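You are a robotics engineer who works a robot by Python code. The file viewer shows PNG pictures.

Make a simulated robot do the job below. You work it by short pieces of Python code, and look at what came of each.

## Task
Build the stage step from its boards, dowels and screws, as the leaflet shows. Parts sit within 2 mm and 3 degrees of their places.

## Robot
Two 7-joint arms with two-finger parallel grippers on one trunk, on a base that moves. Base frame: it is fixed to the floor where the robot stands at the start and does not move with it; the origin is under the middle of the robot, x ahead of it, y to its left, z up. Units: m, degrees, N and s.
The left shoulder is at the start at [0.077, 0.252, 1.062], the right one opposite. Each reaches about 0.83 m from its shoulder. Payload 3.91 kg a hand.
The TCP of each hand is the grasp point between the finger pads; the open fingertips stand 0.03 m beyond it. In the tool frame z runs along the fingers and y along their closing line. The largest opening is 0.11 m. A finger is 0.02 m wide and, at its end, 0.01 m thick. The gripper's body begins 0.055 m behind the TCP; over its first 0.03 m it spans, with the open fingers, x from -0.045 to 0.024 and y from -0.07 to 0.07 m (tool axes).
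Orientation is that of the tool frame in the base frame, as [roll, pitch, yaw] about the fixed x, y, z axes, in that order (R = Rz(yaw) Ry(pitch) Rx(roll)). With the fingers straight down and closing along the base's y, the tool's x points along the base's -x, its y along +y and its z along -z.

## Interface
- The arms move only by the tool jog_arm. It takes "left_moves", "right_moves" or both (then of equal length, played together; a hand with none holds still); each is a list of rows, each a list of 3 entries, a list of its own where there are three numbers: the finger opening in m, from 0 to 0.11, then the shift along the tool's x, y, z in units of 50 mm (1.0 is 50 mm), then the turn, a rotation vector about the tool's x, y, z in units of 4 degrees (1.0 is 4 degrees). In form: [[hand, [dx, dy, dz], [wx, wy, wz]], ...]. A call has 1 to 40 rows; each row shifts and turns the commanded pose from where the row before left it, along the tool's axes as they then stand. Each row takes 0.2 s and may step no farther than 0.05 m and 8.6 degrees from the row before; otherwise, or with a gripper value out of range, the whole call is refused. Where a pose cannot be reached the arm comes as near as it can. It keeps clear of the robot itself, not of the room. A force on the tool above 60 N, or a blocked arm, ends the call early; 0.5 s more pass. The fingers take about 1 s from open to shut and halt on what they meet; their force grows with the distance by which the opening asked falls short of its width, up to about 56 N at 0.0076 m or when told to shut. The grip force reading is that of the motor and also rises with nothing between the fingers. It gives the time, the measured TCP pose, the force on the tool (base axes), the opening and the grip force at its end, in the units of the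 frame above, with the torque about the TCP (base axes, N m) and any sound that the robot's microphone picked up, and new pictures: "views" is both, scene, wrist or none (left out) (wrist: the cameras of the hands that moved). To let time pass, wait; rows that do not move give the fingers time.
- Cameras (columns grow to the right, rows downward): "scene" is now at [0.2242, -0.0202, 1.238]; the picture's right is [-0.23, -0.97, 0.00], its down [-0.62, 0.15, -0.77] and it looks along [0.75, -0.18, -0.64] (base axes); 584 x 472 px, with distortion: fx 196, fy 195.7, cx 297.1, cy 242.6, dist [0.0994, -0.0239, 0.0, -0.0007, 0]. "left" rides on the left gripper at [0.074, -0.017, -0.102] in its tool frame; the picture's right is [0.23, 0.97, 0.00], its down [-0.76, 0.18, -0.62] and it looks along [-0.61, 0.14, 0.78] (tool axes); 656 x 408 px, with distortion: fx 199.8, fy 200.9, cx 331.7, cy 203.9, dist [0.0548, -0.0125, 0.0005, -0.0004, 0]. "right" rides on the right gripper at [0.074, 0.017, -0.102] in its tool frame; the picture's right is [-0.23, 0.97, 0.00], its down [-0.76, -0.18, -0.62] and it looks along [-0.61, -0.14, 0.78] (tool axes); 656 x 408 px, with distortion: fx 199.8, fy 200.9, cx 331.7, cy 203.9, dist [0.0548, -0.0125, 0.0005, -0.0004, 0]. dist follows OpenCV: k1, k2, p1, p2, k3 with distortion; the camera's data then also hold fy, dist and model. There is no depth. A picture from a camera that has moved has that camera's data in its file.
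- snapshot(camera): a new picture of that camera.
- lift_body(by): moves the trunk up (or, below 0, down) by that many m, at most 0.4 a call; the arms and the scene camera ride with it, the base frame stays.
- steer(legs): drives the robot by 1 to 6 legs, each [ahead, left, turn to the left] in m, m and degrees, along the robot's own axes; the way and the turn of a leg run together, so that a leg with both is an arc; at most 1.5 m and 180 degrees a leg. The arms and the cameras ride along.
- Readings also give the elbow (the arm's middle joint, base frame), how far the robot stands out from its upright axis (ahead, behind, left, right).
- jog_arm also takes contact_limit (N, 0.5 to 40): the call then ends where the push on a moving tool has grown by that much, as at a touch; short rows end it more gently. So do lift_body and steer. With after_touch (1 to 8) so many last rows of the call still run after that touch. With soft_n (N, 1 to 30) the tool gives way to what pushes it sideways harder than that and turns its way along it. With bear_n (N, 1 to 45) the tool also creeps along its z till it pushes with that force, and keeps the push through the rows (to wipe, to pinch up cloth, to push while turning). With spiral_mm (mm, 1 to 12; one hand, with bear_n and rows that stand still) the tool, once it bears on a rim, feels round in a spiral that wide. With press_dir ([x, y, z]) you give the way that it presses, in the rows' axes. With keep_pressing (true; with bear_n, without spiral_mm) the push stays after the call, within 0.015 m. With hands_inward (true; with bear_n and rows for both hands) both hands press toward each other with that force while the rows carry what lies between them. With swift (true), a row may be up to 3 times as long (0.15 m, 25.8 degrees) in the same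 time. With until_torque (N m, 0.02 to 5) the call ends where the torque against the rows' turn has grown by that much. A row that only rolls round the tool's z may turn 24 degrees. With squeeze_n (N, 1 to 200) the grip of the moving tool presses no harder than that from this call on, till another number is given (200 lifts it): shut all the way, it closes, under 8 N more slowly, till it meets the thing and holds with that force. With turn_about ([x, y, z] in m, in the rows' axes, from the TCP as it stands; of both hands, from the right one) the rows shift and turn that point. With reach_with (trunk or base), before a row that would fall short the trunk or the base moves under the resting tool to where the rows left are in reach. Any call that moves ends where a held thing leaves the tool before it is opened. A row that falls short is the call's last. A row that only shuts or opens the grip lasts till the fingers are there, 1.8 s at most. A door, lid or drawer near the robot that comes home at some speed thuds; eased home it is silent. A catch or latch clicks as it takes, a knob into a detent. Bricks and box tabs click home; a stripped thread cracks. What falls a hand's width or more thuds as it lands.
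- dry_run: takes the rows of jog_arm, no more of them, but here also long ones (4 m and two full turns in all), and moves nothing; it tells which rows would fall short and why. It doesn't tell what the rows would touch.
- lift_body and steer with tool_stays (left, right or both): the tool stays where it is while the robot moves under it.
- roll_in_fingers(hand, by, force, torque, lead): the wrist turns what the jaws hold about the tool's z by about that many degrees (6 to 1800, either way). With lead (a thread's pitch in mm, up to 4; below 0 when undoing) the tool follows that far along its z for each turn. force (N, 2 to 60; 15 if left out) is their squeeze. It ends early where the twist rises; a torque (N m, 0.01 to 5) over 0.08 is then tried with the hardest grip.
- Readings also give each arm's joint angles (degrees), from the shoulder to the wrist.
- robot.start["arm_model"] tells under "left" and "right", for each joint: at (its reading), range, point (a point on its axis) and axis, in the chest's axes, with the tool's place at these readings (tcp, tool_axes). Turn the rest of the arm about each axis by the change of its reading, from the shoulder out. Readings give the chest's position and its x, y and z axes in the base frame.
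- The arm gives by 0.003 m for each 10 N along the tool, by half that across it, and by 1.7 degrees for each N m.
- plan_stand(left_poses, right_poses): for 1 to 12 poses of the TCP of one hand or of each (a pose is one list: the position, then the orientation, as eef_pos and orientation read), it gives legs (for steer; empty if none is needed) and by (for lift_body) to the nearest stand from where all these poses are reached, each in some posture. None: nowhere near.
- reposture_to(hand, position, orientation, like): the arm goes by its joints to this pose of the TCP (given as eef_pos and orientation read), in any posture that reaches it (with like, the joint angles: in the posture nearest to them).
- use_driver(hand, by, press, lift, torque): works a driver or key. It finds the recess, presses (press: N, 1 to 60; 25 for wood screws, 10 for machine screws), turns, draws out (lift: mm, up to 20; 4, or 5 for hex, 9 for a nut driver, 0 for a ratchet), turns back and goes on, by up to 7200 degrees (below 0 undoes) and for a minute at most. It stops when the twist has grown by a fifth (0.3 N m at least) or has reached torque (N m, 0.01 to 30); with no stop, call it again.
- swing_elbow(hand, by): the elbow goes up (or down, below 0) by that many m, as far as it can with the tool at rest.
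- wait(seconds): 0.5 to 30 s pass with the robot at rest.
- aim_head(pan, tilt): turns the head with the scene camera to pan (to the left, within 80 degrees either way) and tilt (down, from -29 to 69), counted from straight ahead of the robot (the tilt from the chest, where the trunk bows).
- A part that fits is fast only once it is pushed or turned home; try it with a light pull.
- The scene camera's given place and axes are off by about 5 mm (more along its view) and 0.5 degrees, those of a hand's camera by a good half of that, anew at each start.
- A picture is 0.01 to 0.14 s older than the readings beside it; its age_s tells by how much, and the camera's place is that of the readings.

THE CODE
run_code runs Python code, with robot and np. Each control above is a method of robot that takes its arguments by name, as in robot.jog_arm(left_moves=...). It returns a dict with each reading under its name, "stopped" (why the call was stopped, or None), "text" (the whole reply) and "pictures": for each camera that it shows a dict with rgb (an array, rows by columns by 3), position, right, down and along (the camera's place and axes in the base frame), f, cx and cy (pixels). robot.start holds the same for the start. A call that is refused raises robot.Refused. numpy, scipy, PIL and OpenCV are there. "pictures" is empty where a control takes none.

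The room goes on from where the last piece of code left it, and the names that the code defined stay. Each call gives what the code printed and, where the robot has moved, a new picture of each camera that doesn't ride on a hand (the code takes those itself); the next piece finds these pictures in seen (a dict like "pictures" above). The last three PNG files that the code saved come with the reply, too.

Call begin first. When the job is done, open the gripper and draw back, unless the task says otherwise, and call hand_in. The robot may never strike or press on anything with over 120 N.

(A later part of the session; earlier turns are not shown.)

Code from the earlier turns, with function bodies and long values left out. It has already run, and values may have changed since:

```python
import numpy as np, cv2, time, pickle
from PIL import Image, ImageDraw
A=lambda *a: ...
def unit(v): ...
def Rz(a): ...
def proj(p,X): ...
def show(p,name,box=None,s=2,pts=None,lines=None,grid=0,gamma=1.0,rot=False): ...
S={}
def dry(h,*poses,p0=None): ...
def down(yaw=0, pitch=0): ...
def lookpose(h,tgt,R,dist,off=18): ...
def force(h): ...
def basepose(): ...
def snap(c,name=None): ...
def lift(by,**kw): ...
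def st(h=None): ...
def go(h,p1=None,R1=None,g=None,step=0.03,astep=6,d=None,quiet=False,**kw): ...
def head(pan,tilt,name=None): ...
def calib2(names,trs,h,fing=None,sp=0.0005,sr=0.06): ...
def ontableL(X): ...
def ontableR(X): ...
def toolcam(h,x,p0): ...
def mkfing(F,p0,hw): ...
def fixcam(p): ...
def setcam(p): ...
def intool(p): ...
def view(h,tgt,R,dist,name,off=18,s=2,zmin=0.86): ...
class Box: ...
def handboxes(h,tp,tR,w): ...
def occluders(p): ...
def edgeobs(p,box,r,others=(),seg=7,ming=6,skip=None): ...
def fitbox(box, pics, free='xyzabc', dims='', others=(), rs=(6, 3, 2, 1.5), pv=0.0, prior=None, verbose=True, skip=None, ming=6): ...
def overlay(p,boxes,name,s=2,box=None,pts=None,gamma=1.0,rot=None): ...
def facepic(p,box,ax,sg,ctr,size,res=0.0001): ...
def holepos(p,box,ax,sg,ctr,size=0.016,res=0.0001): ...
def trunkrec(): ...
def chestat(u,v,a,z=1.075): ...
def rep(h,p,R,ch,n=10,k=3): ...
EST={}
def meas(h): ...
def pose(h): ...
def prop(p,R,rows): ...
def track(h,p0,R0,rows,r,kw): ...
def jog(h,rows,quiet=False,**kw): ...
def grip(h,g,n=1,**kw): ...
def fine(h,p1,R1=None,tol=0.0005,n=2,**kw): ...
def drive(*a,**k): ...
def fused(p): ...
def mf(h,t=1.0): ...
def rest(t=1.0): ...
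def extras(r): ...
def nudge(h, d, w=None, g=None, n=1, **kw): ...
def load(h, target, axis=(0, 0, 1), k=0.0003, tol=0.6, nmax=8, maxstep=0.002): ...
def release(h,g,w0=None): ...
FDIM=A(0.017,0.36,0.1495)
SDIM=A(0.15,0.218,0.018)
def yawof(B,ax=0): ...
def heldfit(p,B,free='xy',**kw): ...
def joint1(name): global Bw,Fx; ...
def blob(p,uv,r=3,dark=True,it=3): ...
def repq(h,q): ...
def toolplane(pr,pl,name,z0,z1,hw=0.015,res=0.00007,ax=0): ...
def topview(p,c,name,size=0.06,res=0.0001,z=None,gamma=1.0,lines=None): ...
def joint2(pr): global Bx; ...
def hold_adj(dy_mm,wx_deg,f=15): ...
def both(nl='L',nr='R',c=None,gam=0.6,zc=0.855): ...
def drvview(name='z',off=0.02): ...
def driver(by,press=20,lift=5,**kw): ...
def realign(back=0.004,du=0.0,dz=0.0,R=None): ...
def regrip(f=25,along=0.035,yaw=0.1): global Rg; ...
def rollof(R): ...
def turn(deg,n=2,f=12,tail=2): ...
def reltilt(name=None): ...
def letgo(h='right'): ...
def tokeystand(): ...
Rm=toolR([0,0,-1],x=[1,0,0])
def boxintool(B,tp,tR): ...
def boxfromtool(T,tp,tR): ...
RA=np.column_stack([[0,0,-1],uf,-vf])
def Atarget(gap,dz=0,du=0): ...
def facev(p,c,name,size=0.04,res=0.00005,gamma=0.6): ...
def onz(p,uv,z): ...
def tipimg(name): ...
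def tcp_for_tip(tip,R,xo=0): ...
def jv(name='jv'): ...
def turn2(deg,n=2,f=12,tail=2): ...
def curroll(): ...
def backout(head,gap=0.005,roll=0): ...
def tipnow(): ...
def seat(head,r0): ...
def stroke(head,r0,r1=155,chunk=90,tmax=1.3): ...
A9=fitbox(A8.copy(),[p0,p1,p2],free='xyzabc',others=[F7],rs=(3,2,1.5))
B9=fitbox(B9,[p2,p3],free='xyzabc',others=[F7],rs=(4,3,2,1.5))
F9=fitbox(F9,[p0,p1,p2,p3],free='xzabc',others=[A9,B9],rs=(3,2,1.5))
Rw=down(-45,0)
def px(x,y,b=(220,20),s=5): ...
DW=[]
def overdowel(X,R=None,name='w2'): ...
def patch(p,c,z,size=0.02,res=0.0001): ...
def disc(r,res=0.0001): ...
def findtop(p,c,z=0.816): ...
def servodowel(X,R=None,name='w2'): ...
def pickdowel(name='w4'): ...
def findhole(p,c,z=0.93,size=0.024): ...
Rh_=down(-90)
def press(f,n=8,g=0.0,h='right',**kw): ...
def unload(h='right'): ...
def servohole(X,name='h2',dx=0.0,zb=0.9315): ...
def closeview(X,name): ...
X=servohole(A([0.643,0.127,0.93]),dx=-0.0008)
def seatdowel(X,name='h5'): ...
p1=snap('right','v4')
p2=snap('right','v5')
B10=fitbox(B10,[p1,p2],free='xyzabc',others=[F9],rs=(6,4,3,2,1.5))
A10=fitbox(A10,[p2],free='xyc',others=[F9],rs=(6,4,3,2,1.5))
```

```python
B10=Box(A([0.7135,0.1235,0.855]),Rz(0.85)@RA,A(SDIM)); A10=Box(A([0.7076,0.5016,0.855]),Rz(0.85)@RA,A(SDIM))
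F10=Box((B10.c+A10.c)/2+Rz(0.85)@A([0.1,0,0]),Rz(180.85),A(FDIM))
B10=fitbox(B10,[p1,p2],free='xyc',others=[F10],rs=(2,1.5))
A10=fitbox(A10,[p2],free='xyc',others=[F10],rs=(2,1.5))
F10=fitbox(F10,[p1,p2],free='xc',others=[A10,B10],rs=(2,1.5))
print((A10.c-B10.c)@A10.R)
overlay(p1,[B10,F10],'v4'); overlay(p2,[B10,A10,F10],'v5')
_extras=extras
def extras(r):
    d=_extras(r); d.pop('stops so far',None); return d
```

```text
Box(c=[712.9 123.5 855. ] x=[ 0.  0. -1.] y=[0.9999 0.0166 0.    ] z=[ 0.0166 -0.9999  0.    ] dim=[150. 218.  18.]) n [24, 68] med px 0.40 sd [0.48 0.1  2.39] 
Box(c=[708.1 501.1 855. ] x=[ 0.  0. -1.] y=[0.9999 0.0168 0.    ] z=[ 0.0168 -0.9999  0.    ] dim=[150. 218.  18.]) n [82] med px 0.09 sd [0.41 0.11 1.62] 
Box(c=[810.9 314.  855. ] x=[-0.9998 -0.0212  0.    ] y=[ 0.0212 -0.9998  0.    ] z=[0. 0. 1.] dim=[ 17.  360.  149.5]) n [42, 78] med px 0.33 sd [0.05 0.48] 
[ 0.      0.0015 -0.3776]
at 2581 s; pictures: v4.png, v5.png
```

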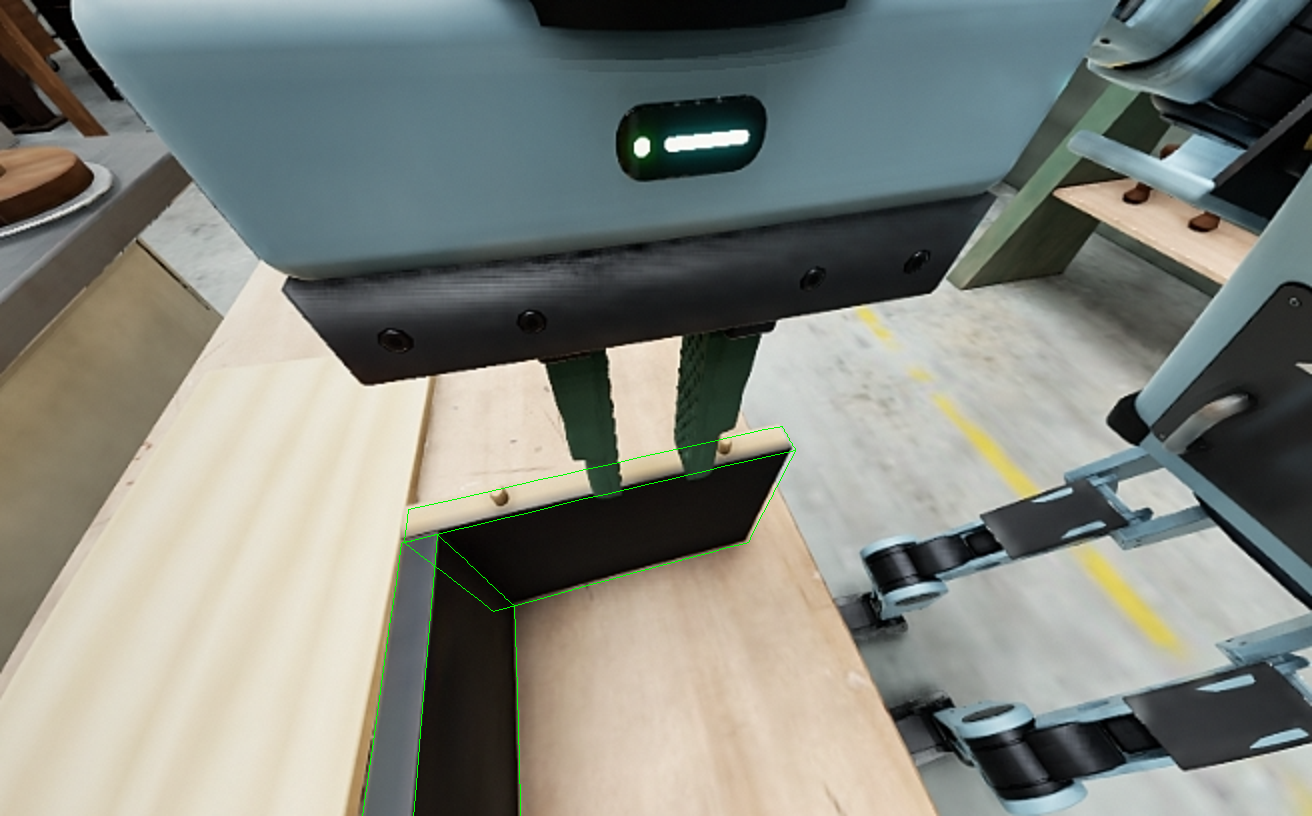

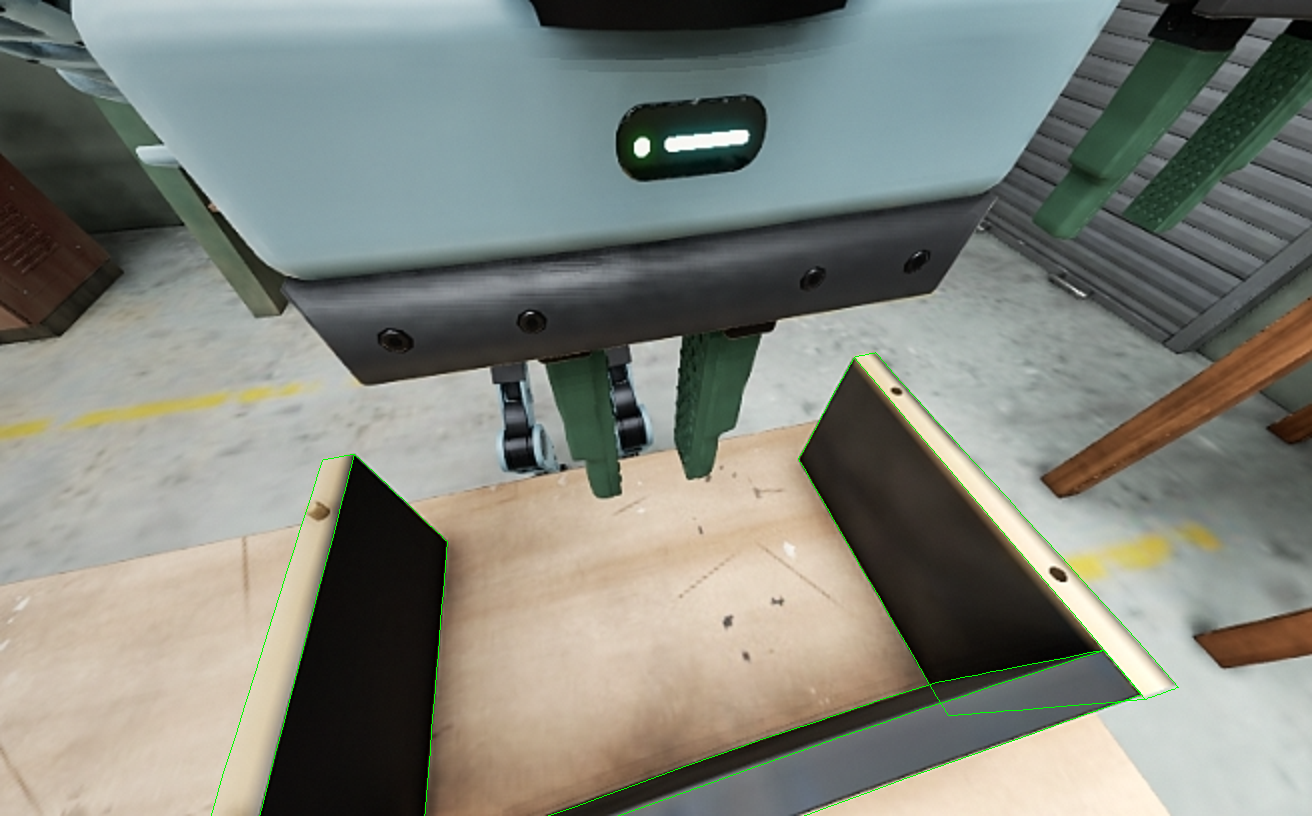

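```python
HA=[A10.pt([-0.075,0.0595,0]),A10.pt([-0.075,-0.0693,0])]; print(HA)
go('right',A([0.68,0.16,1.04]),Rh_,step=0.03,astep=8)
go('right',A([0.63,0.08,1.03]),Rw,g=0.024,step=0.03)
drive(0.19,-0.24,0); print(basepose())
p,b0=overdowel(DW[2]+[0.0,0.002,0]); servodowel(DW[2]+[0.0,0.002,0])
```

```text
[array([0.7676, 0.5021, 0.93  ]), array([0.6388, 0.4999, 0.93  ])]
right at [0.6809 0.1573 1.0418] err [ 0.9 -2.7  1.8] 0.3deg F [0.5 1.2 0.3] w 0.0239 q [141, 21, -88, 86, -73, 100, -24] 
right at [0.6301 0.0799 1.0303] err [ 0.1 -0.1  0.3] 0.4deg F [-0.   0.8 -0.3] w 0.0239 q [137, 37, -83, 105, -74, 103, -65] 
drive None [ 0.185  -0.2346 -1.    ] {'stops so far': '1, the hardest at 113 N'}
[ 0.185  -0.2346 -1.    ]
right at [ 0.6652 -0.5032  0.874 ] err [-2.6  1.3 -2. ] 0.4deg F [-0.3  0.2  1.1] w 0.0239 q [123, 55, -91, 112, -90, 90, -78] 
right at [ 0.6689 -0.5044  0.8531] err [ 1.  -0.   1.1] 0.5deg F [0.1 0.5 0.4] w 0.0239 q [120, 54, -91, 111, -92, 87, -80] 
right fine [ 0.6681 -0.5049  0.8523] err [ 0.3 -0.4  0.3] 0.42deg F [-0.5 -0.4  0.1] q [120, 54, -91, 111, -92, 88, -79]
box 300 138
dowel off [ 0.8  0.3 -0. ]
dowel off [ 0.3 -0.6  0. ]
dowel off [ 0.5 -0.8  0. ]
at 2598 s; pictures: scene, w2.png
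```

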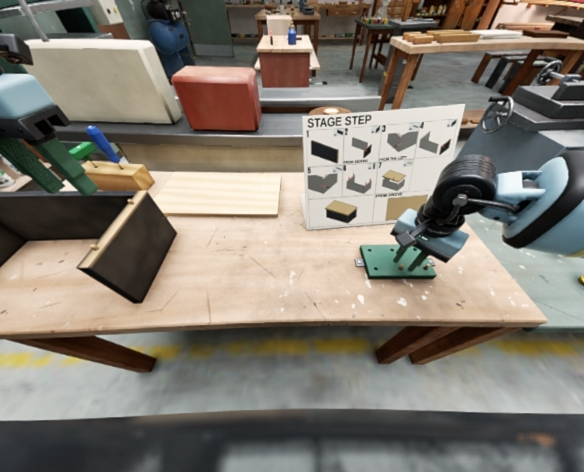

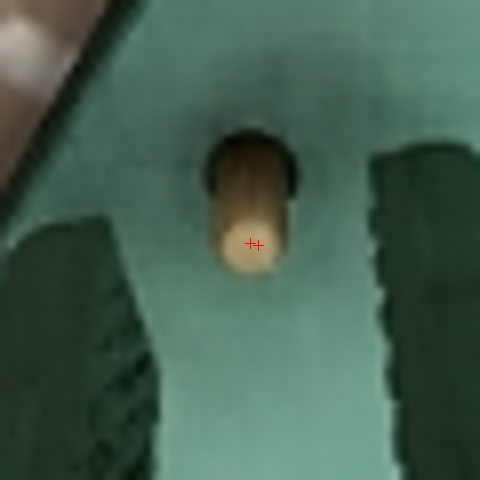

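```python
pickdowel('w5')
go('right',A([0.66,-0.38,1.03]),Rw,step=0.03)
drive(0.24,0.62,0); print(basepose()); st()
```

```text
grip right 0.0062 47.6 F [-0.6 -0.5  0.2] T [-0.01  0.04  0.04] 
[-0.4234 -0.2272 -0.02  ]
right p [ 0.6668 -0.5048  0.8358] x [-0.705  0.71   0.   ] z [-0. -0. -1.] F [-0.2 -0.1 -0.6] T [ 0.04 -0.08 -0.01] w 0.0062 gf 47.1 q [118, 54, -92, 111, -94, 86, -79] elb [ 0.47 -0.74  1.05]
right at [ 0.6668 -0.5062  0.8655] err [-0.  -1.5 -0.4] 0.0deg F [-0.5 -0.5 -0.1] w 0.0062 q [120, 55, -90, 111, -92, 89, -79] 
right at [ 0.6668 -0.5052  0.896 ] err [0.  1.1 0.5] 0.0deg F [-0.4  0.5  0.2] w 0.0062 q [123, 54, -87, 112, -89, 93, -78] 
right at [ 0.6605 -0.3765  1.0288] err [ 0.5  3.5 -1.2] 0.6deg F [-0.  -0.3  0.8] w 0.0062 q [134, 34, -80, 104, -76, 103, -64] 
drive None [0.2344 0.6248 0.6   ] {'stops so far': '1, the hardest at 113 N'}
[0.2344 0.6248 0.6   ]
left p [0.7116 0.9547 1.0714] x [ 0.994 -0.108 -0.005] z [-0.005 -0.001 -1.   ] F [ 0.1 -0.1 -0.5] T [-0.01 -0.    0.02] w 0.0399 gf 0.0 q [144, 57, -86, 102, -73, 110, 41] elb [0.5  1.15 1.15]
right p [0.7145 0.4924 1.0272] x [-0.725  0.688 -0.002] z [ 0.007  0.005 -1.   ] F [ 0.5 -0.2 -0.6] T [0. 0. 0.] w 0.0062 gf 46.8 q [134, 34, -80, 104, -76, 103, -64] elb [0.6  0.22 1.14]
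at 2615 s; pictures: scene, w5.png
```

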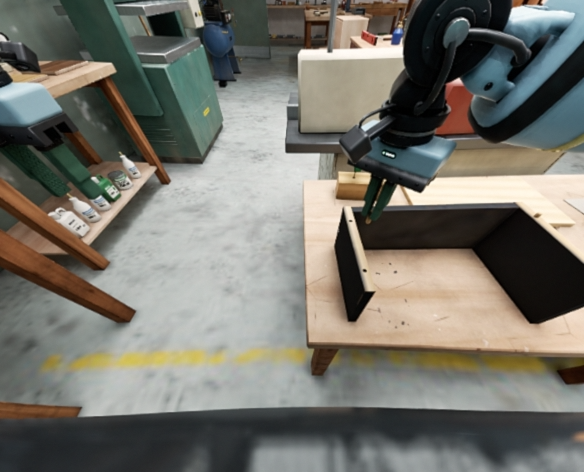

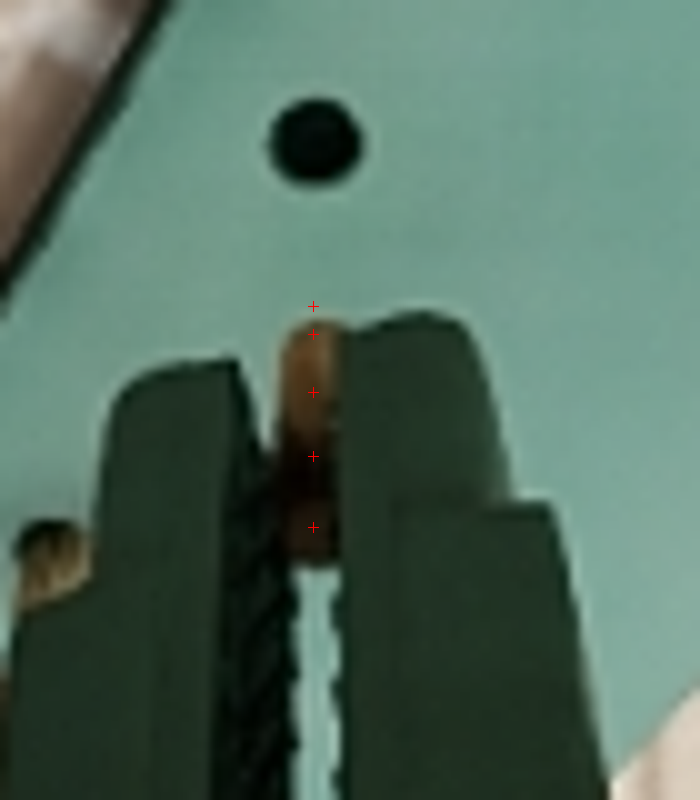

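```python
X=servohole(HA[0],dx=-0.0014)
nudge('right',[0,0,0.9832-pose('right')[0][2]],n=8,contact_limit=4); closeview(X,'h3'); st('right')
```

```text
right at [0.7691 0.5017 1.0155] err [ 1.5 -0.3  0.5] 0.2deg F [-1.2 -0.2  0.3] w 0.0062 q [138, 29, -88, 91, -76, 99, -26] 
right fine [0.7674 0.5023 0.9967] err [-0.2  0.2 -0.3] 0.17deg F [-0.4 -0.6  0.6] q [136, 29, -89, 93, -78, 97, -25]
hole [0.7692 0.5045 0.9315] off [ 4.1  3.2 -0. ]
hole [0.7691 0.5043 0.9315] off [0.7 0.4 0. ]
hole [0.7688 0.5043 0.9315] off [0.  0.4 0. ]
right p [0.7701 0.5059 0.9833] x [-0.002  1.    -0.002] z [-0.002 -0.002 -1.   ] F [-0.2  0.7  0.4] T [ 0.01  0.01 -0.03] w 0.0062 gf 47.6 q [134, 29, -89, 93, -79, 96, -25] elb [0.61 0.24 1.14]
at 2623 s; pictures: scene, h2.png, h3.png
```

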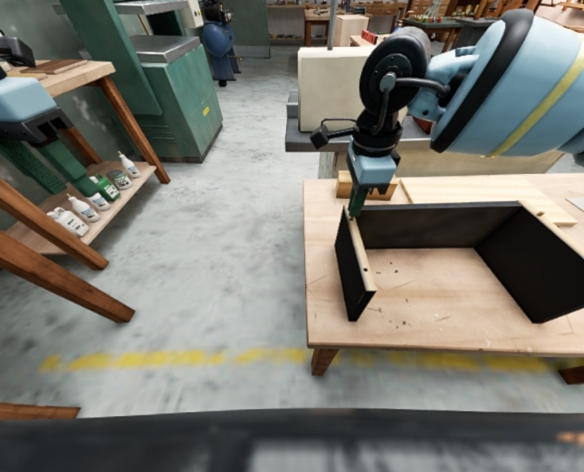

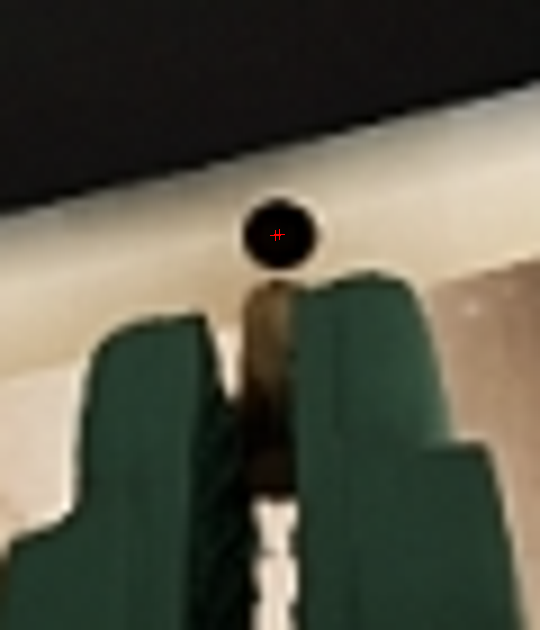

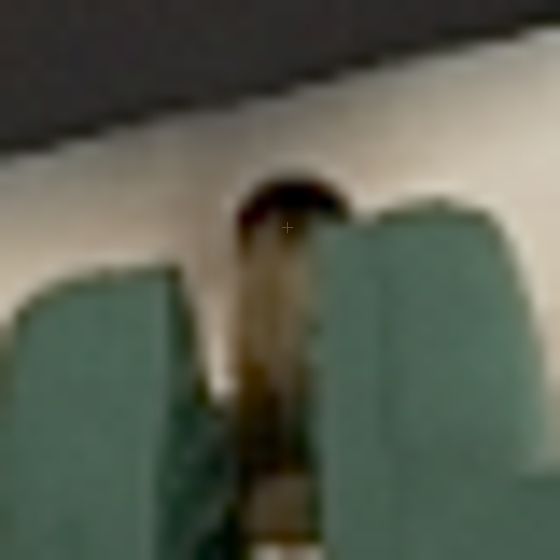

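```python
nudge('right',[0.0002,0.0002,0])
r=nudge('right',[0,0,-0.010],n=12,contact_limit=5); st('right'); closeview(X,'h4')
assert pose('right')[0][2]<0.9797
for f in (10,16): press(f,n=6)
def retip(X,name='h5'):
    unload(); release('right',0.02)
    go('right',d=[0,0,0.992-pose('right')[0][2]],step=0.006)
    rest(0.5); p=snap('right',name); uv=A(proj(p,X)).ravel(); tp,tR=p['tp'],p['tR']
    show(p,name+'a',box=(int(uv[0])-20,int(uv[1])-15,int(uv[0])+20,int(uv[1])+25),s=14,pts=[tp+tR[:,2]*(tp[2]-0.9315),tp+tR[:,2]*(tp[2]-0.9515)],gamma=0.6)
retip(X)
```

```text
jog right stopped: stopped in row 12 (right hand): the force on the tool changed by as much as was asked; the commanded pose now lies on the row's line, as far along as the tool got 
right p [0.7711 0.5077 0.9767] x [-0.002  1.    -0.   ] z [-0.003 -0.    -1.   ] F [-2.5  2.   0.5] T [-0.03  0.02 -0.01] w 0.0062 gf 47.9 q [134, 29, -90, 92, -79, 96, -25] elb [0.61 0.25 1.13]
press 10 z 972.7 [770.9 507.2] F [-3.6 -0.5  8.4] T [-0.03  0.09 -0.01] w 0.0062  
press 16 z 967.7 [770.3 507.7] F [ 0.7  0.6 14.3] T [-0.02  0.06 -0.04] w 0.0062  
release right 0.0202 
right at [0.7695 0.5069 0.9914] err [-0.3  0.2 -0.6] 0.0deg F [0.2 0.1 0.6] w 0.0202 q [135, 29, -88, 92, -78, 97, -25]
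at 2635 s; pictures: scene, h4.png, h5a.png
```

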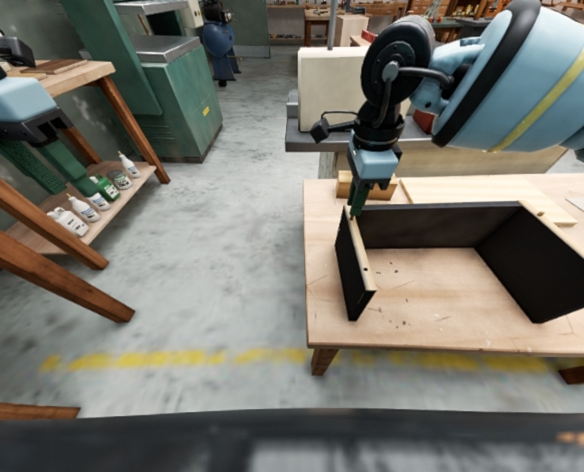

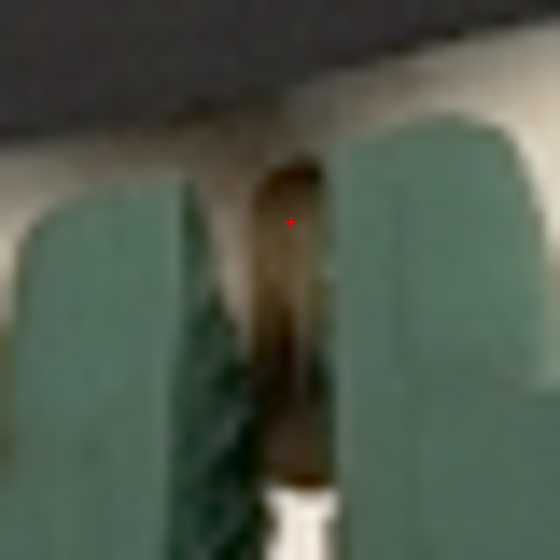

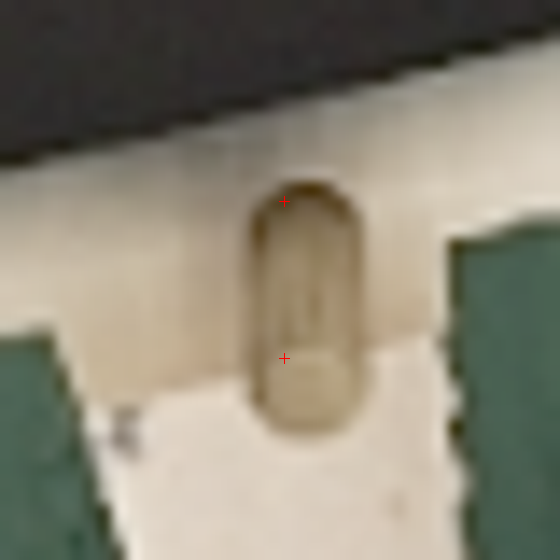

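```python
def touchz(h='right'):
    nudge(h,[0,0,-0.02],n=20,contact_limit=3); press(4,n=5,h=h); return pose(h)[0][2]
def quickpush(extra=13,h='right',g=0.0,step=0.0015,n=14):
    rows=[[g,[0,0,step/0.05],[0,0,0]] for _ in range(n)]+[[g,[0,0,-0.004/0.05],[0,0,0]] for _ in range(3)]
    r=jog(h,rows,contact_limit=extra,after_touch=3,quiet=True); EST.pop(h,None) if isinstance(EST,dict) else None
    print('quick',r['stopped'],pose(h)[0].round(4),force(h).round(1),S.get('stops so far'))
    return r
nudge('right',[0.0013,-0.0022,0]); grip('right',0.0,squeeze_n=20)
z0=touchz(); press(20,n=6); press(30,n=7)
r=quickpush(12)
unload(); press(4,n=6)
```

```text
grip right 0.0002 8.5 F [0.1 0.9 0. ] T [-0.02  0.    0.02] 
  jog right stopped: stopped in row 12 (right hand): the force on the tool changed by as much as was asked; the commanded pose now lies on the row's line, as far along as the tool got 
press 4 z 982.8 [771.9 504.4] F [ 0.9 -0.   4.2] T [ 0.02 -0.02  0.03] w 0.0002  
press 20 z 981.0 [771.1 505.3] F [-0.6  0.8 18.4] T [-0.07  0.05 -0.04] w 0.0002  
press 30 z 977.8 [771.2 505. ] F [-1.3 -0.5 28.2] T [-0.11  0.07  0.03] w 0.0002  
quick None [0.7719 0.5055 0.9833] [-0.6  0.6 -0.1] 1, the hardest at 113 N
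press 4 z 973.2 [771.5 506.3] F [ 0.2 -0.1  0.4] T [-0.03 -0.04 -0.02] w 0.0002
at 2649 s; pictures: scene
```

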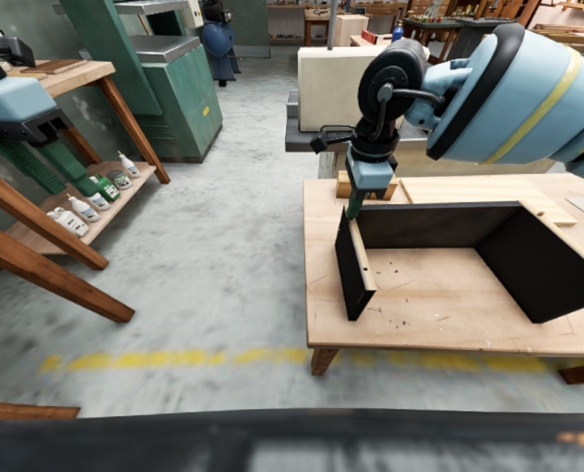

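```python
print(extras(r))
def proud():
    press(4,n=6); z1=pose('right')[0][2]
    go('right',d=[0,0,0.006],step=0.003,quiet=True); go('right',d=[-0.026,0,0],step=0.01,quiet=True)
    nudge('right',[0,0,-0.022],n=16,contact_limit=3); press(4,n=6); z2=pose('right')[0][2]
    print('proud %.1f'%((z1-z2)*1000))
    go('right',d=[0,0,0.02],step=0.005,quiet=True); go('right',d=[0.026,0,0],step=0.01,quiet=True)
proud()
```

```text
{'a touch in row 9; it went on from row 15': ''}
press 4 z 972.9 [770.9 506.3] F [-3.7  1.5  4.8] T [-0.    0.05 -0.01] w 0.0002  
  jog right stopped: stopped in row 13 (right hand): the force on the tool changed by as much as was asked; the commanded pose now lies on the row's line, as far along as the tool got 
press 4 z 961.2 [744.5 506.3] F [-0.2 -0.2  4.5] T [-0.03  0.05 -0.01] w 0.0002  
proud 11.7
at 2659 s; pictures: scene
```

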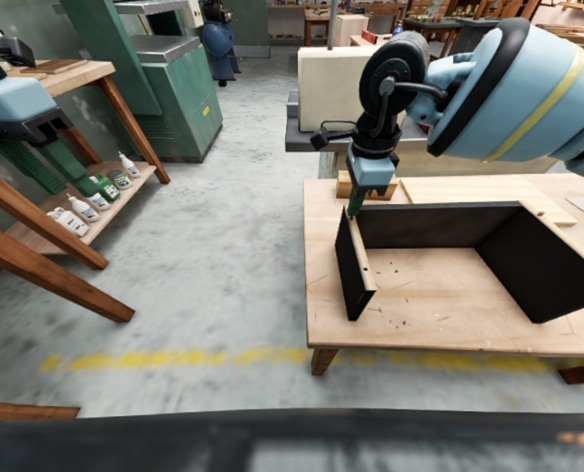

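```python
touchz(); press(20,n=5); press(30,n=6)
r=quickpush(17); print(extras(r))
unload(); touchz(); proud()
```

```text
jog right stopped: stopped in row 11 (right hand): the force on the tool changed by as much as was asked; the commanded pose now lies on the row's line, as far along as the tool got 
press 4 z 972.8 [772.1 507.1] F [ 0.  -0.5  4.5] T [-0.02  0.01  0.04] w 0.0002  
press 20 z 972.6 [770.9 506.7] F [ 0.1 -1.5 22.6] T [-0.1   0.02  0.06] w 0.0002  
press 30 z 972.5 [771.4 507.5] F [ 2.2  2.7 28.9] T [-0.02 -0.04  0.08] w 0.0002  
quick None [0.7719 0.5064 0.9811] [ 0.2  0.1 -0.4] 1, the hardest at 113 N
{'a touch in row 5; it went on from row 15': ''}
  jog right stopped: stopped in row 14 (right hand): the force on the tool changed by as much as was asked; the commanded pose now lies on the row's line, as far along as the tool got 
press 4 z 971.0 [771.7 508. ] F [ 0.2 -0.   4.7] T [-0.01 -0.01 -0.06] w 0.0002  
press 4 z 971.0 [771.4 507.7] F [0.2 0.1 4.5] T [ 0.01 -0.06 -0.03] w 0.0002  
  jog right stopped: stopped in row 13 (right hand): the force on the tool changed by as much as was asked; the commanded pose now lies on the row's line, as far along as the tool got 
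press 4 z 962.3 [746.2 507.2] F [ 0.2 -0.3  4.4] T [-0.03  0.03  0.01] w 0.0002  
proud 8.7
at 2684 s; pictures: scene
```

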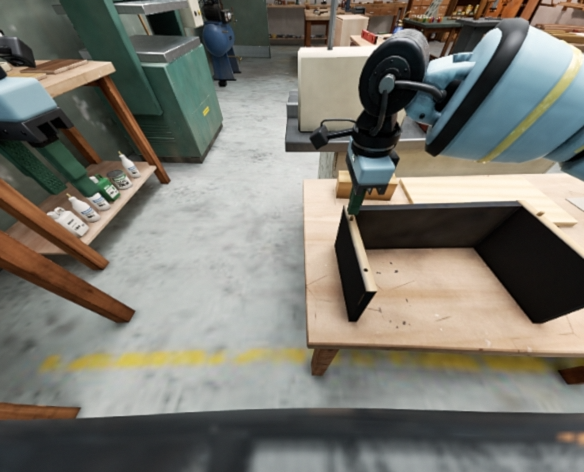

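```python
go('right',A([0.72,0.49,1.03]),Rw,g=0.024,step=0.03)
drive(0.19,-0.28,0); print(basepose())
p,b0=overdowel(DW[3]+[0.0,0.002,0]); servodowel(DW[3]+[0.0,0.002,0])
pickdowel('w5')
```

```text
right at [0.7207 0.4899 1.0291] err [ 0.7 -0.1 -0.9] 0.1deg F [ 0.7 -0.1  0.3] w 0.0241 q [137, 34, -83, 102, -74, 102, -64] 
drive None [ 0.1833 -0.2813 -1.    ] {'stops so far': '1, the hardest at 113 N'}
[ 0.1833 -0.2813 -1.    ]
right at [ 0.6657 -0.5641  0.8743] err [-2.1 -1.5 -1.7] 0.1deg F [-0.2  0.4  0.1] w 0.0241 q [123, 56, -90, 111, -90, 90, -80] 
right at [ 0.6691 -0.562   0.8524] err [1.3 0.7 0.4] 0.1deg F [ 0.6 -0.1  0.6] w 0.0241 q [120, 55, -91, 110, -92, 88, -80] 
right fine [ 0.6679 -0.5626  0.8523] err [0.1 0.  0.3] 0.14deg F [ 0.4 -0.2  0.4] q [120, 55, -91, 111, -92, 88, -80]
box 301 140
dowel off [-1.1 -1.8  0. ]
dowel off [-1.1  0.3  0. ]
dowel off [ 0.3 -1.3  0. ]
grip right 0.0064 47.6 F [0.5 0.4 0.7] T [-0.02  0.   -0.03] 
[-0.6134 -0.147   0.42  ]
right p [ 0.668  -0.5657  0.8371] x [-0.706  0.708 -0.002] z [-0.    -0.002 -1.   ] F [-1.4  0.   0.3] T [-0.02 -0.01  0.  ] w 0.0064 gf 46.5 q [119, 55, -92, 110, -94, 86, -81] elb [ 0.47 -0.8   1.05]
right at [ 0.6676 -0.5656  0.8659] err [-0.3  0.2 -1.2] 0.1deg F [-0.6  0.  -0.8] w 0.0064 q [122, 56, -91, 111, -91, 89, -81] 
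right at [ 0.6681 -0.565   0.8951] err [ 0.5  0.6 -0.8] 0.1deg F [-0.9 -0.1 -0.1] w 0.0064 q [124, 55, -89, 110, -88, 92, -81]
at 2708 s; pictures: scene, w2.png, w5.png
```

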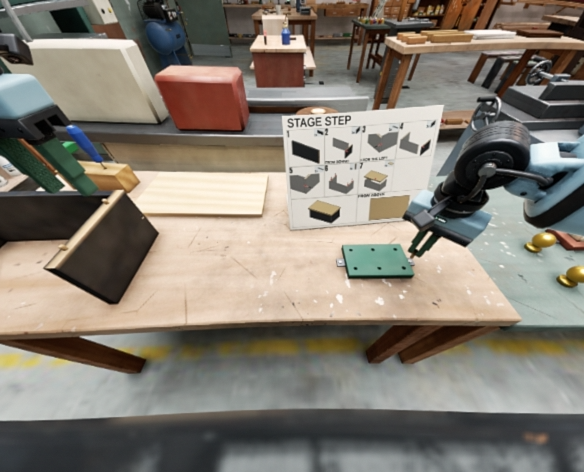

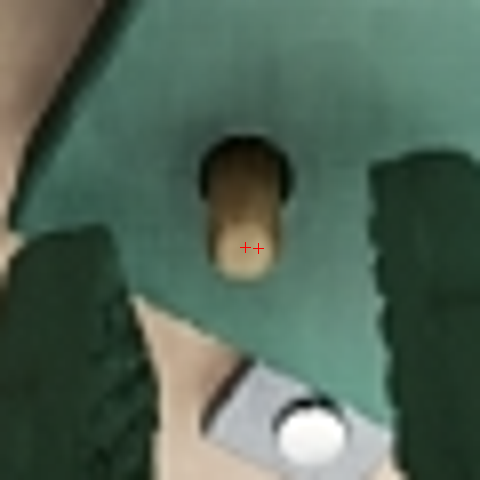

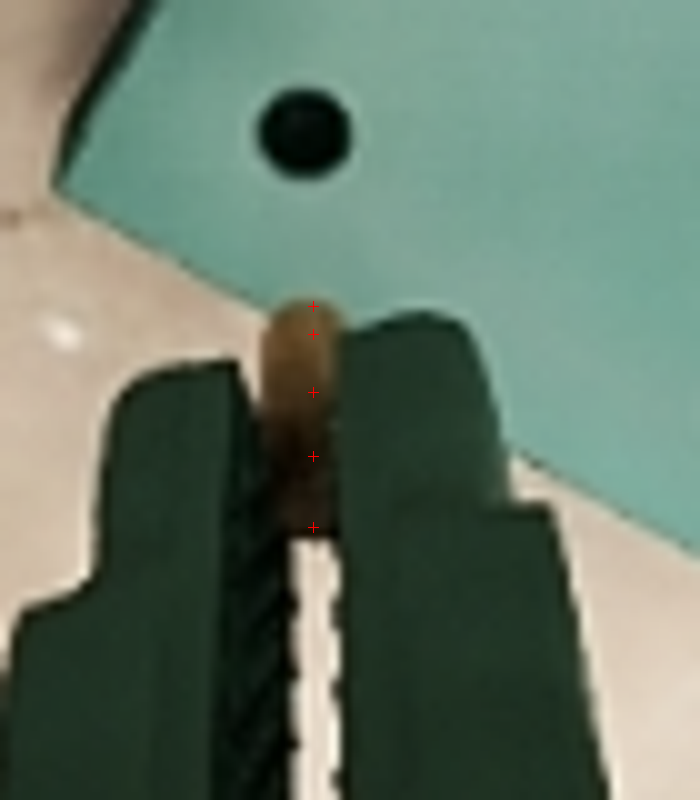

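```python
go('right',A([0.66,-0.42,1.03]),Rw,step=0.03)
drive(0.15,0.62,0); print(basepose())
X=servohole(HA[1]+[0.002,0.004,0],dx=-0.0003)
nudge('right',[0.0007,0,0.9845-pose('right')[0][2]],n=8,contact_limit=4); closeview(X,'h3'); st('right')
```

```text
right at [ 0.6603 -0.4194  1.0334] err [0.3 0.6 3.4] 0.3deg F [-0.3  0.1  0.5] w 0.0064 q [137, 32, -82, 102, -74, 102, -64] 
drive None [ 0.1532  0.5755 -0.9   ] {'stops so far': '1, the hardest at 113 N'}
[ 0.1532  0.5755 -0.9   ]
right at [0.6412 0.5037 1.0159] err [ 0.4 -0.2  0.9] 0.1deg F [-0.2 -0.2 -0.5] w 0.0064 q [140, 23, -88, 96, -73, 97, -16] 
right fine [0.6404 0.5039 0.9968] err [-0.4 -0.  -0.2] 0.14deg F [-0.3  0.   0.5] q [138, 23, -88, 98, -75, 96, -15]
hole [0.6388 0.5015 0.9315] off [-2.2 -0.3 -0. ]
hole [0.6384 0.5014 0.9315] off [-0.4 -1.3 -0. ]
hole [0.6383 0.5021 0.9315] off [-0.2 -0.2 -0. ]
right p [0.6404 0.5021 0.984 ] x [-0.002  1.     0.002] z [-0.     0.002 -1.   ] F [-0.6  0.2 -0.6] T [ 0.02 -0.01 -0.01] w 0.0064 gf 47.0 q [136, 24, -89, 99, -76, 95, -15] elb [0.53 0.21 1.14]
at 2726 s; pictures: scene, h2.png, h3.png
```

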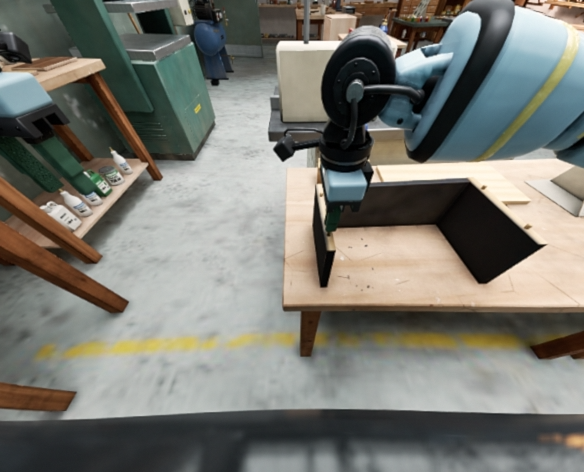

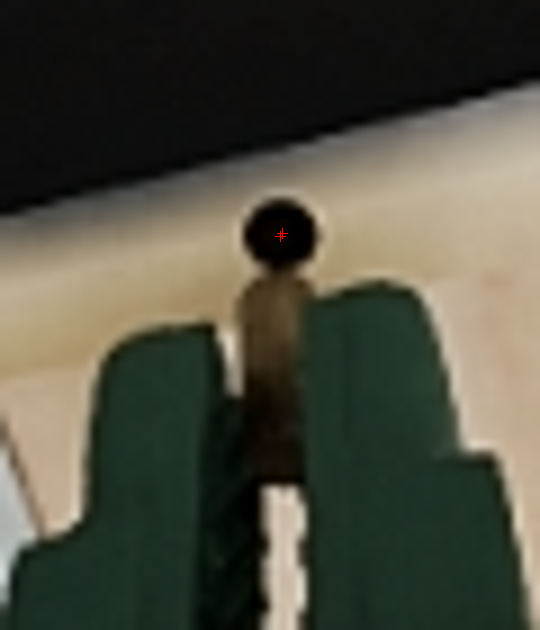

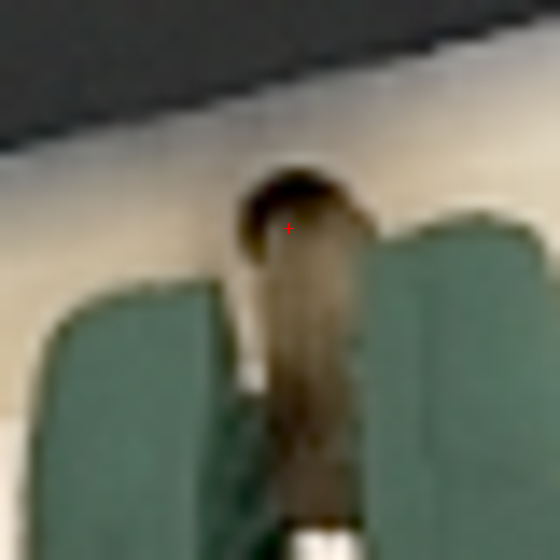

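```python
nudge('right',[-0.0013,0.0006,-0.0005]); closeview(X,'h3'); st('right')
r=nudge('right',[0,0,-0.009],n=12,contact_limit=5); st('right'); closeview(X,'h4')
assert pose('right')[0][2]<0.9807
for f in (10,16): press(f,n=6)
retip(X)
```

```text
right p [0.6393 0.5027 0.9837] x [-0.002  1.     0.002] z [-0.     0.002 -1.   ] F [-0.   0.4 -0.5] T [ 0.    0.   -0.01] w 0.0064 gf 47.4 q [136, 24, -89, 99, -76, 95, -15] elb [0.53 0.22 1.14]
  jog right stopped: stopped in row 11 (right hand): the force on the tool changed by as much as was asked; the commanded pose now lies on the row's line, as far along as the tool got 
right p [0.6383 0.5036 0.9775] x [-0.002  1.     0.002] z [-0.     0.002 -1.   ] F [-0.8  0.5  0.6] T [-0.03  0.    0.05] w 0.0064 gf 47.3 q [136, 24, -89, 100, -76, 94, -15] elb [0.53 0.21 1.14]
press 10 z 974.8 [638.1 504. ] F [-3.4  0.2  8.4] T [-0.01  0.1  -0.02] w 0.0064  
press 16 z 968.1 [637.7 505. ] F [ 0.3 -0.2  0. ] T [-0.07  0.03 -0.04] w 0.0064  
release right 0.02 
right at [0.6398 0.5014 0.9927] err [ 1.7 -2.6  0.7] 0.1deg F [-0.2  0.2  0. ] w 0.02 q [137, 24, -88, 99, -76, 96, -15]
at 2740 s; pictures: scene, h3.png, h4.png, h5a.png
```

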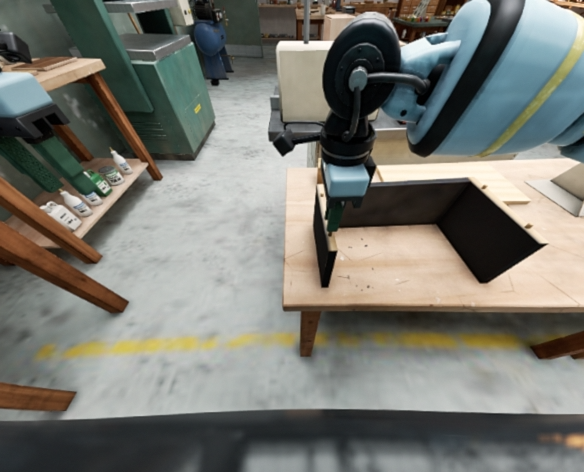

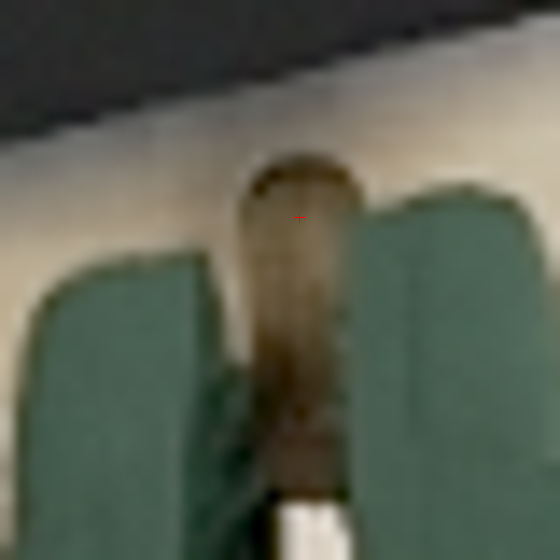

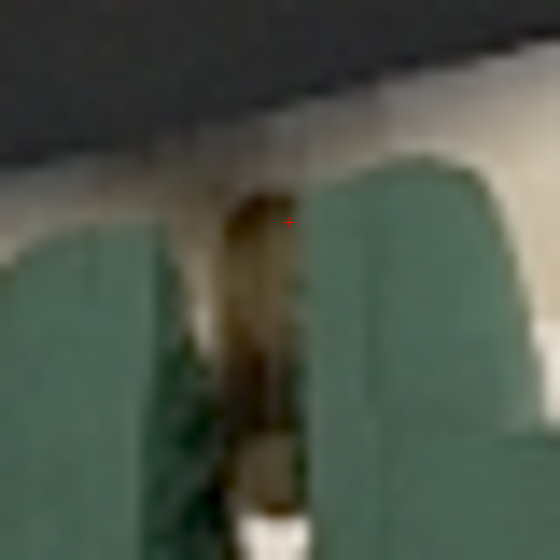

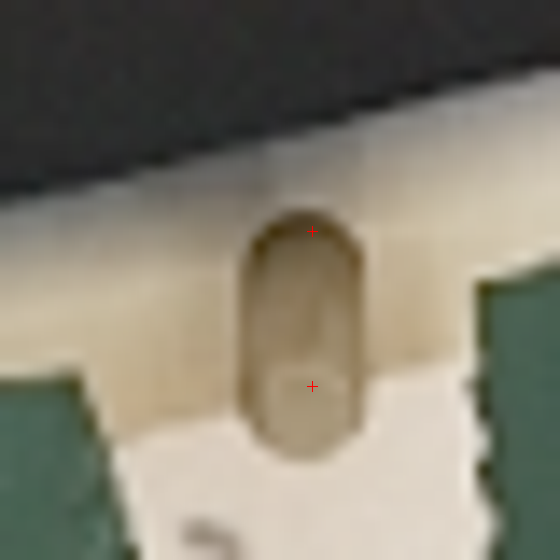

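```python
nudge('right',[-0.0006,-0.0022,0]); grip('right',0.0,squeeze_n=20)
z0=touchz(); press(20,n=6); press(30,n=7)
r=quickpush(16,n=16); print(extras(r))
unload(); touchz()
go('right',d=[0,0,0.03],step=0.006)
```

```text
grip right 0.0003 8.5 F [1.  0.4 0.5] T [ 0.   -0.01 -0.03] 
  jog right stopped: stopped in row 15 (right hand): the force on the tool changed by as much as was asked; the commanded pose now lies on the row's line, as far along as the tool got 
press 4 z 980.6 [638.  501.9] F [0.6 0.3 4.5] T [0. 0. 0.] w 0.0003  
press 20 z 979.6 [638.8 501.7] F [-0.9 -0.7 18.3] T [-0.02  0.06  0.03] w 0.0003  
press 30 z 978.1 [638.4 502.1] F [-0.4 -0.2 30. ] T [-0.09 -0.04 -0.07] w 0.0003  
quick None [0.639  0.5028 0.9859] [0.5 0.  0.2] 1, the hardest at 113 N
{'a touch in row 5; it went on from row 17': ''}
  jog right stopped: stopped in row 14 (right hand): the force on the tool changed by as much as was asked; the commanded pose now lies on the row's line, as far along as the tool got 
press 4 z 974.4 [638.2 501. ] F [-0.4  0.1  5.4] T [0.01 0.05 0.02] w 0.0003  
right at [0.6377 0.5019 1.0031] err [-0.5  0.9 -1.3] 0.1deg F [0.  0.2 0.6] w 0.0003 q [137, 24, -86, 98, -75, 97, -15]
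at 2759 s; pictures: scene
```

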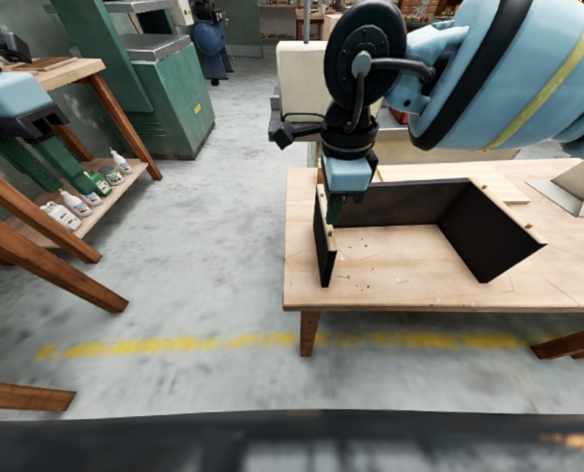

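```python
go('right',A([0.6383,0.5015,0.98]),step=0.006)
z0=touchz(); press(20,n=5); press(30,n=6)
r=quickpush(16,n=16); print(extras(r))
unload(); touchz()
go('right',d=[0,0,0.03],step=0.006)
```

```text
right at [0.6386 0.5012 0.9791] err [ 0.3 -0.3 -0.9] 0.0deg F [-0.5 -0.2  0.4] w 0.0003 q [135, 24, -87, 100, -77, 96, -14] 
  jog right stopped: stopped in row 9 (right hand): the force on the tool changed by as much as was asked; the commanded pose now lies on the row's line, as far along as the tool got 
press 4 z 975.4 [639.  501.5] F [ 1.5 -0.2  5.1] T [-0.02 -0.04  0.02] w 0.0003  
press 20 z 975.6 [638.3 501.2] F [-2.1 -2.3 18.9] T [-0.11  0.03  0.  ] w 0.0003  
press 30 z 974.8 [638.8 502.8] F [ 0.9 -0.4 27.6] T [-0.05 -0.05  0.05] w 0.0003  
quick None [0.6388 0.5012 0.9821] [-0.6  0.   0.2] 1, the hardest at 113 N
{'a touch in row 8; it went on from row 17': ''}
  jog right stopped: stopped in row 13 (right hand): the force on the tool changed by as much as was asked; the commanded pose now lies on the row's line, as far along as the tool got 
press 4 z 972.2 [638.6 502.5] F [-2.5  0.   3.6] T [-0.02  0.03 -0.02] w 0.0003  
right at [0.6388 0.502  1.0014] err [ 0.2 -0.4 -0.8] 0.0deg F [0.  0.  0.3] w 0.0003 q [136, 24, -85, 98, -76, 98, -15]
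at 2775 s; pictures: scene
```

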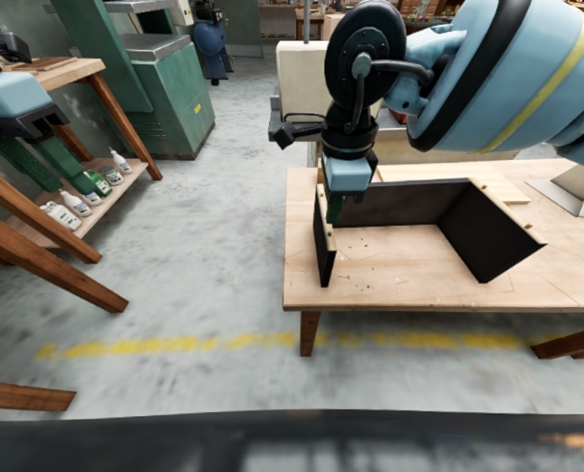

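```python
DA=[A([0.7695,0.5045,0.9315]),A([0.6385,0.5015,0.9315])]
Rl_=down(-20,40)
pp,RR=lookpose('right',DA[1]+[0,0,0.005],Rl_,0.19,18) if isinstance(lookpose('right',DA[1],Rl_,0.19,18),tuple) else (lookpose('right',DA[1]+[0,0,0.005],Rl_,0.19,18),Rl_)
print(pp); print(dry('right',(A([0.60,0.50,1.02]),down(-20,10)),(pp,Rl_),(pp+[0.131,0.003,0],Rl_))['text'])
```

```text
[0.5962 0.4988 1.0066]
12 every row is in reach
every row is in reach
at 2775 s; pictures: scene
```

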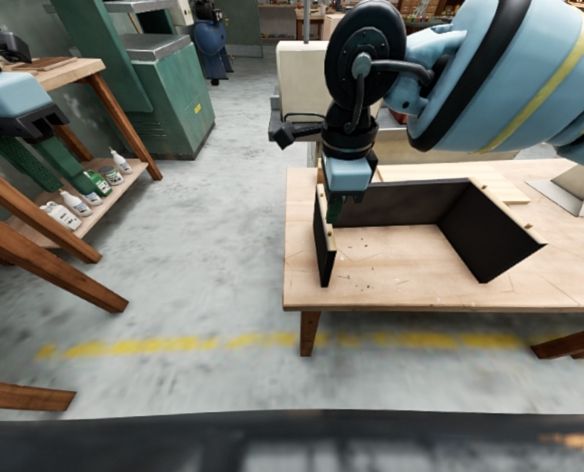

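```python
def dowelpic(p,X,size=0.03,res=0.00006):
    d=X-p['position']; d[2]=0; d=unit(d); e=A([d[1],-d[0],0])
    n=int(size/res); xs=(np.arange(n)-n/2+0.5)*res
    H,Z=np.meshgrid(xs,-xs); W_=X[None,None]+H[...,None]*e+(Z[...,None]+0.005)*A([0,0,1])
    uv=A(proj(p,W_.reshape(-1,3))).reshape(n,n,2).astype(np.float32)
    im=cv2.remap(p['rgb'],uv[...,0],uv[...,1],cv2.INTER_CUBIC).astype(np.float32)
    lo,hi=np.percentile(im,2),np.percentile(im,99); im=np.clip((im-lo)/(hi-lo),0,1)**1.3*255
    I=Image.fromarray(im.astype(np.uint8)); dr=ImageDraw.Draw(I)
    for k in range(-8,20):
        y=n/2-(k*0.001-0.005)/res; L=14 if k%5==0 else 6
        for x0 in (n/2-130,n/2+116): dr.line([(x0,y),(x0+L,y)],fill=(255,0,0))
        if k%5==0: dr.text((n/2+135,y-5),str(k),fill=(255,0,0))
    dd=X-p['position']; print('elev %.1f dist %.3f'%(np.degrees(np.arctan2(-dd[2],np.hypot(dd[0],dd[1]))),np.linalg.norm(dd)))
    return np.array(I)
go('right',A([0.60,0.50,1.02]),down(-20,10),g=0.06,step=0.03,astep=8)
ims=[]
for X in (DA[1],DA[0]):
    pp=lookpose('right',X+[0,0,0.005],Rl_,0.165,18); pp=pp[0] if isinstance(pp,tuple) else pp
    go('right',pp,Rl_,step=0.02,astep=6); rest(0.5); p=snap('right','dd'); ims.append(dowelpic(p,X))
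Image.fromarray(np.hstack(ims)).save('dall.png'); show(p,'dd',s=2,rot=True)
```

```text
right at [0.6002 0.4998 1.0202] err [ 0.2 -0.2  0.2] 0.3deg F [-0.6  0.1  0.3] w 0.0606 q [140, 25, -83, 110, -80, 100, -74] 
right at [0.6159 0.4917 0.9928] err [-0.2  0.2 -0.6] 0.2deg F [-0.1  0.2  0.6] w 0.0606 q [144, 21, -95, 125, -106, 102, -61] 
elev 32.2 dist 0.170
right at [0.747  0.4936 0.9921] err [-0.1 -0.9 -1.2] 0.4deg F [-0.8 -0.6 -0.5] w 0.0606 q [140, 19, -99, 99, -113, 90, -81] 
elev 32.3 dist 0.169
at 2782 s; pictures: scene, dall.png, dd.png
```

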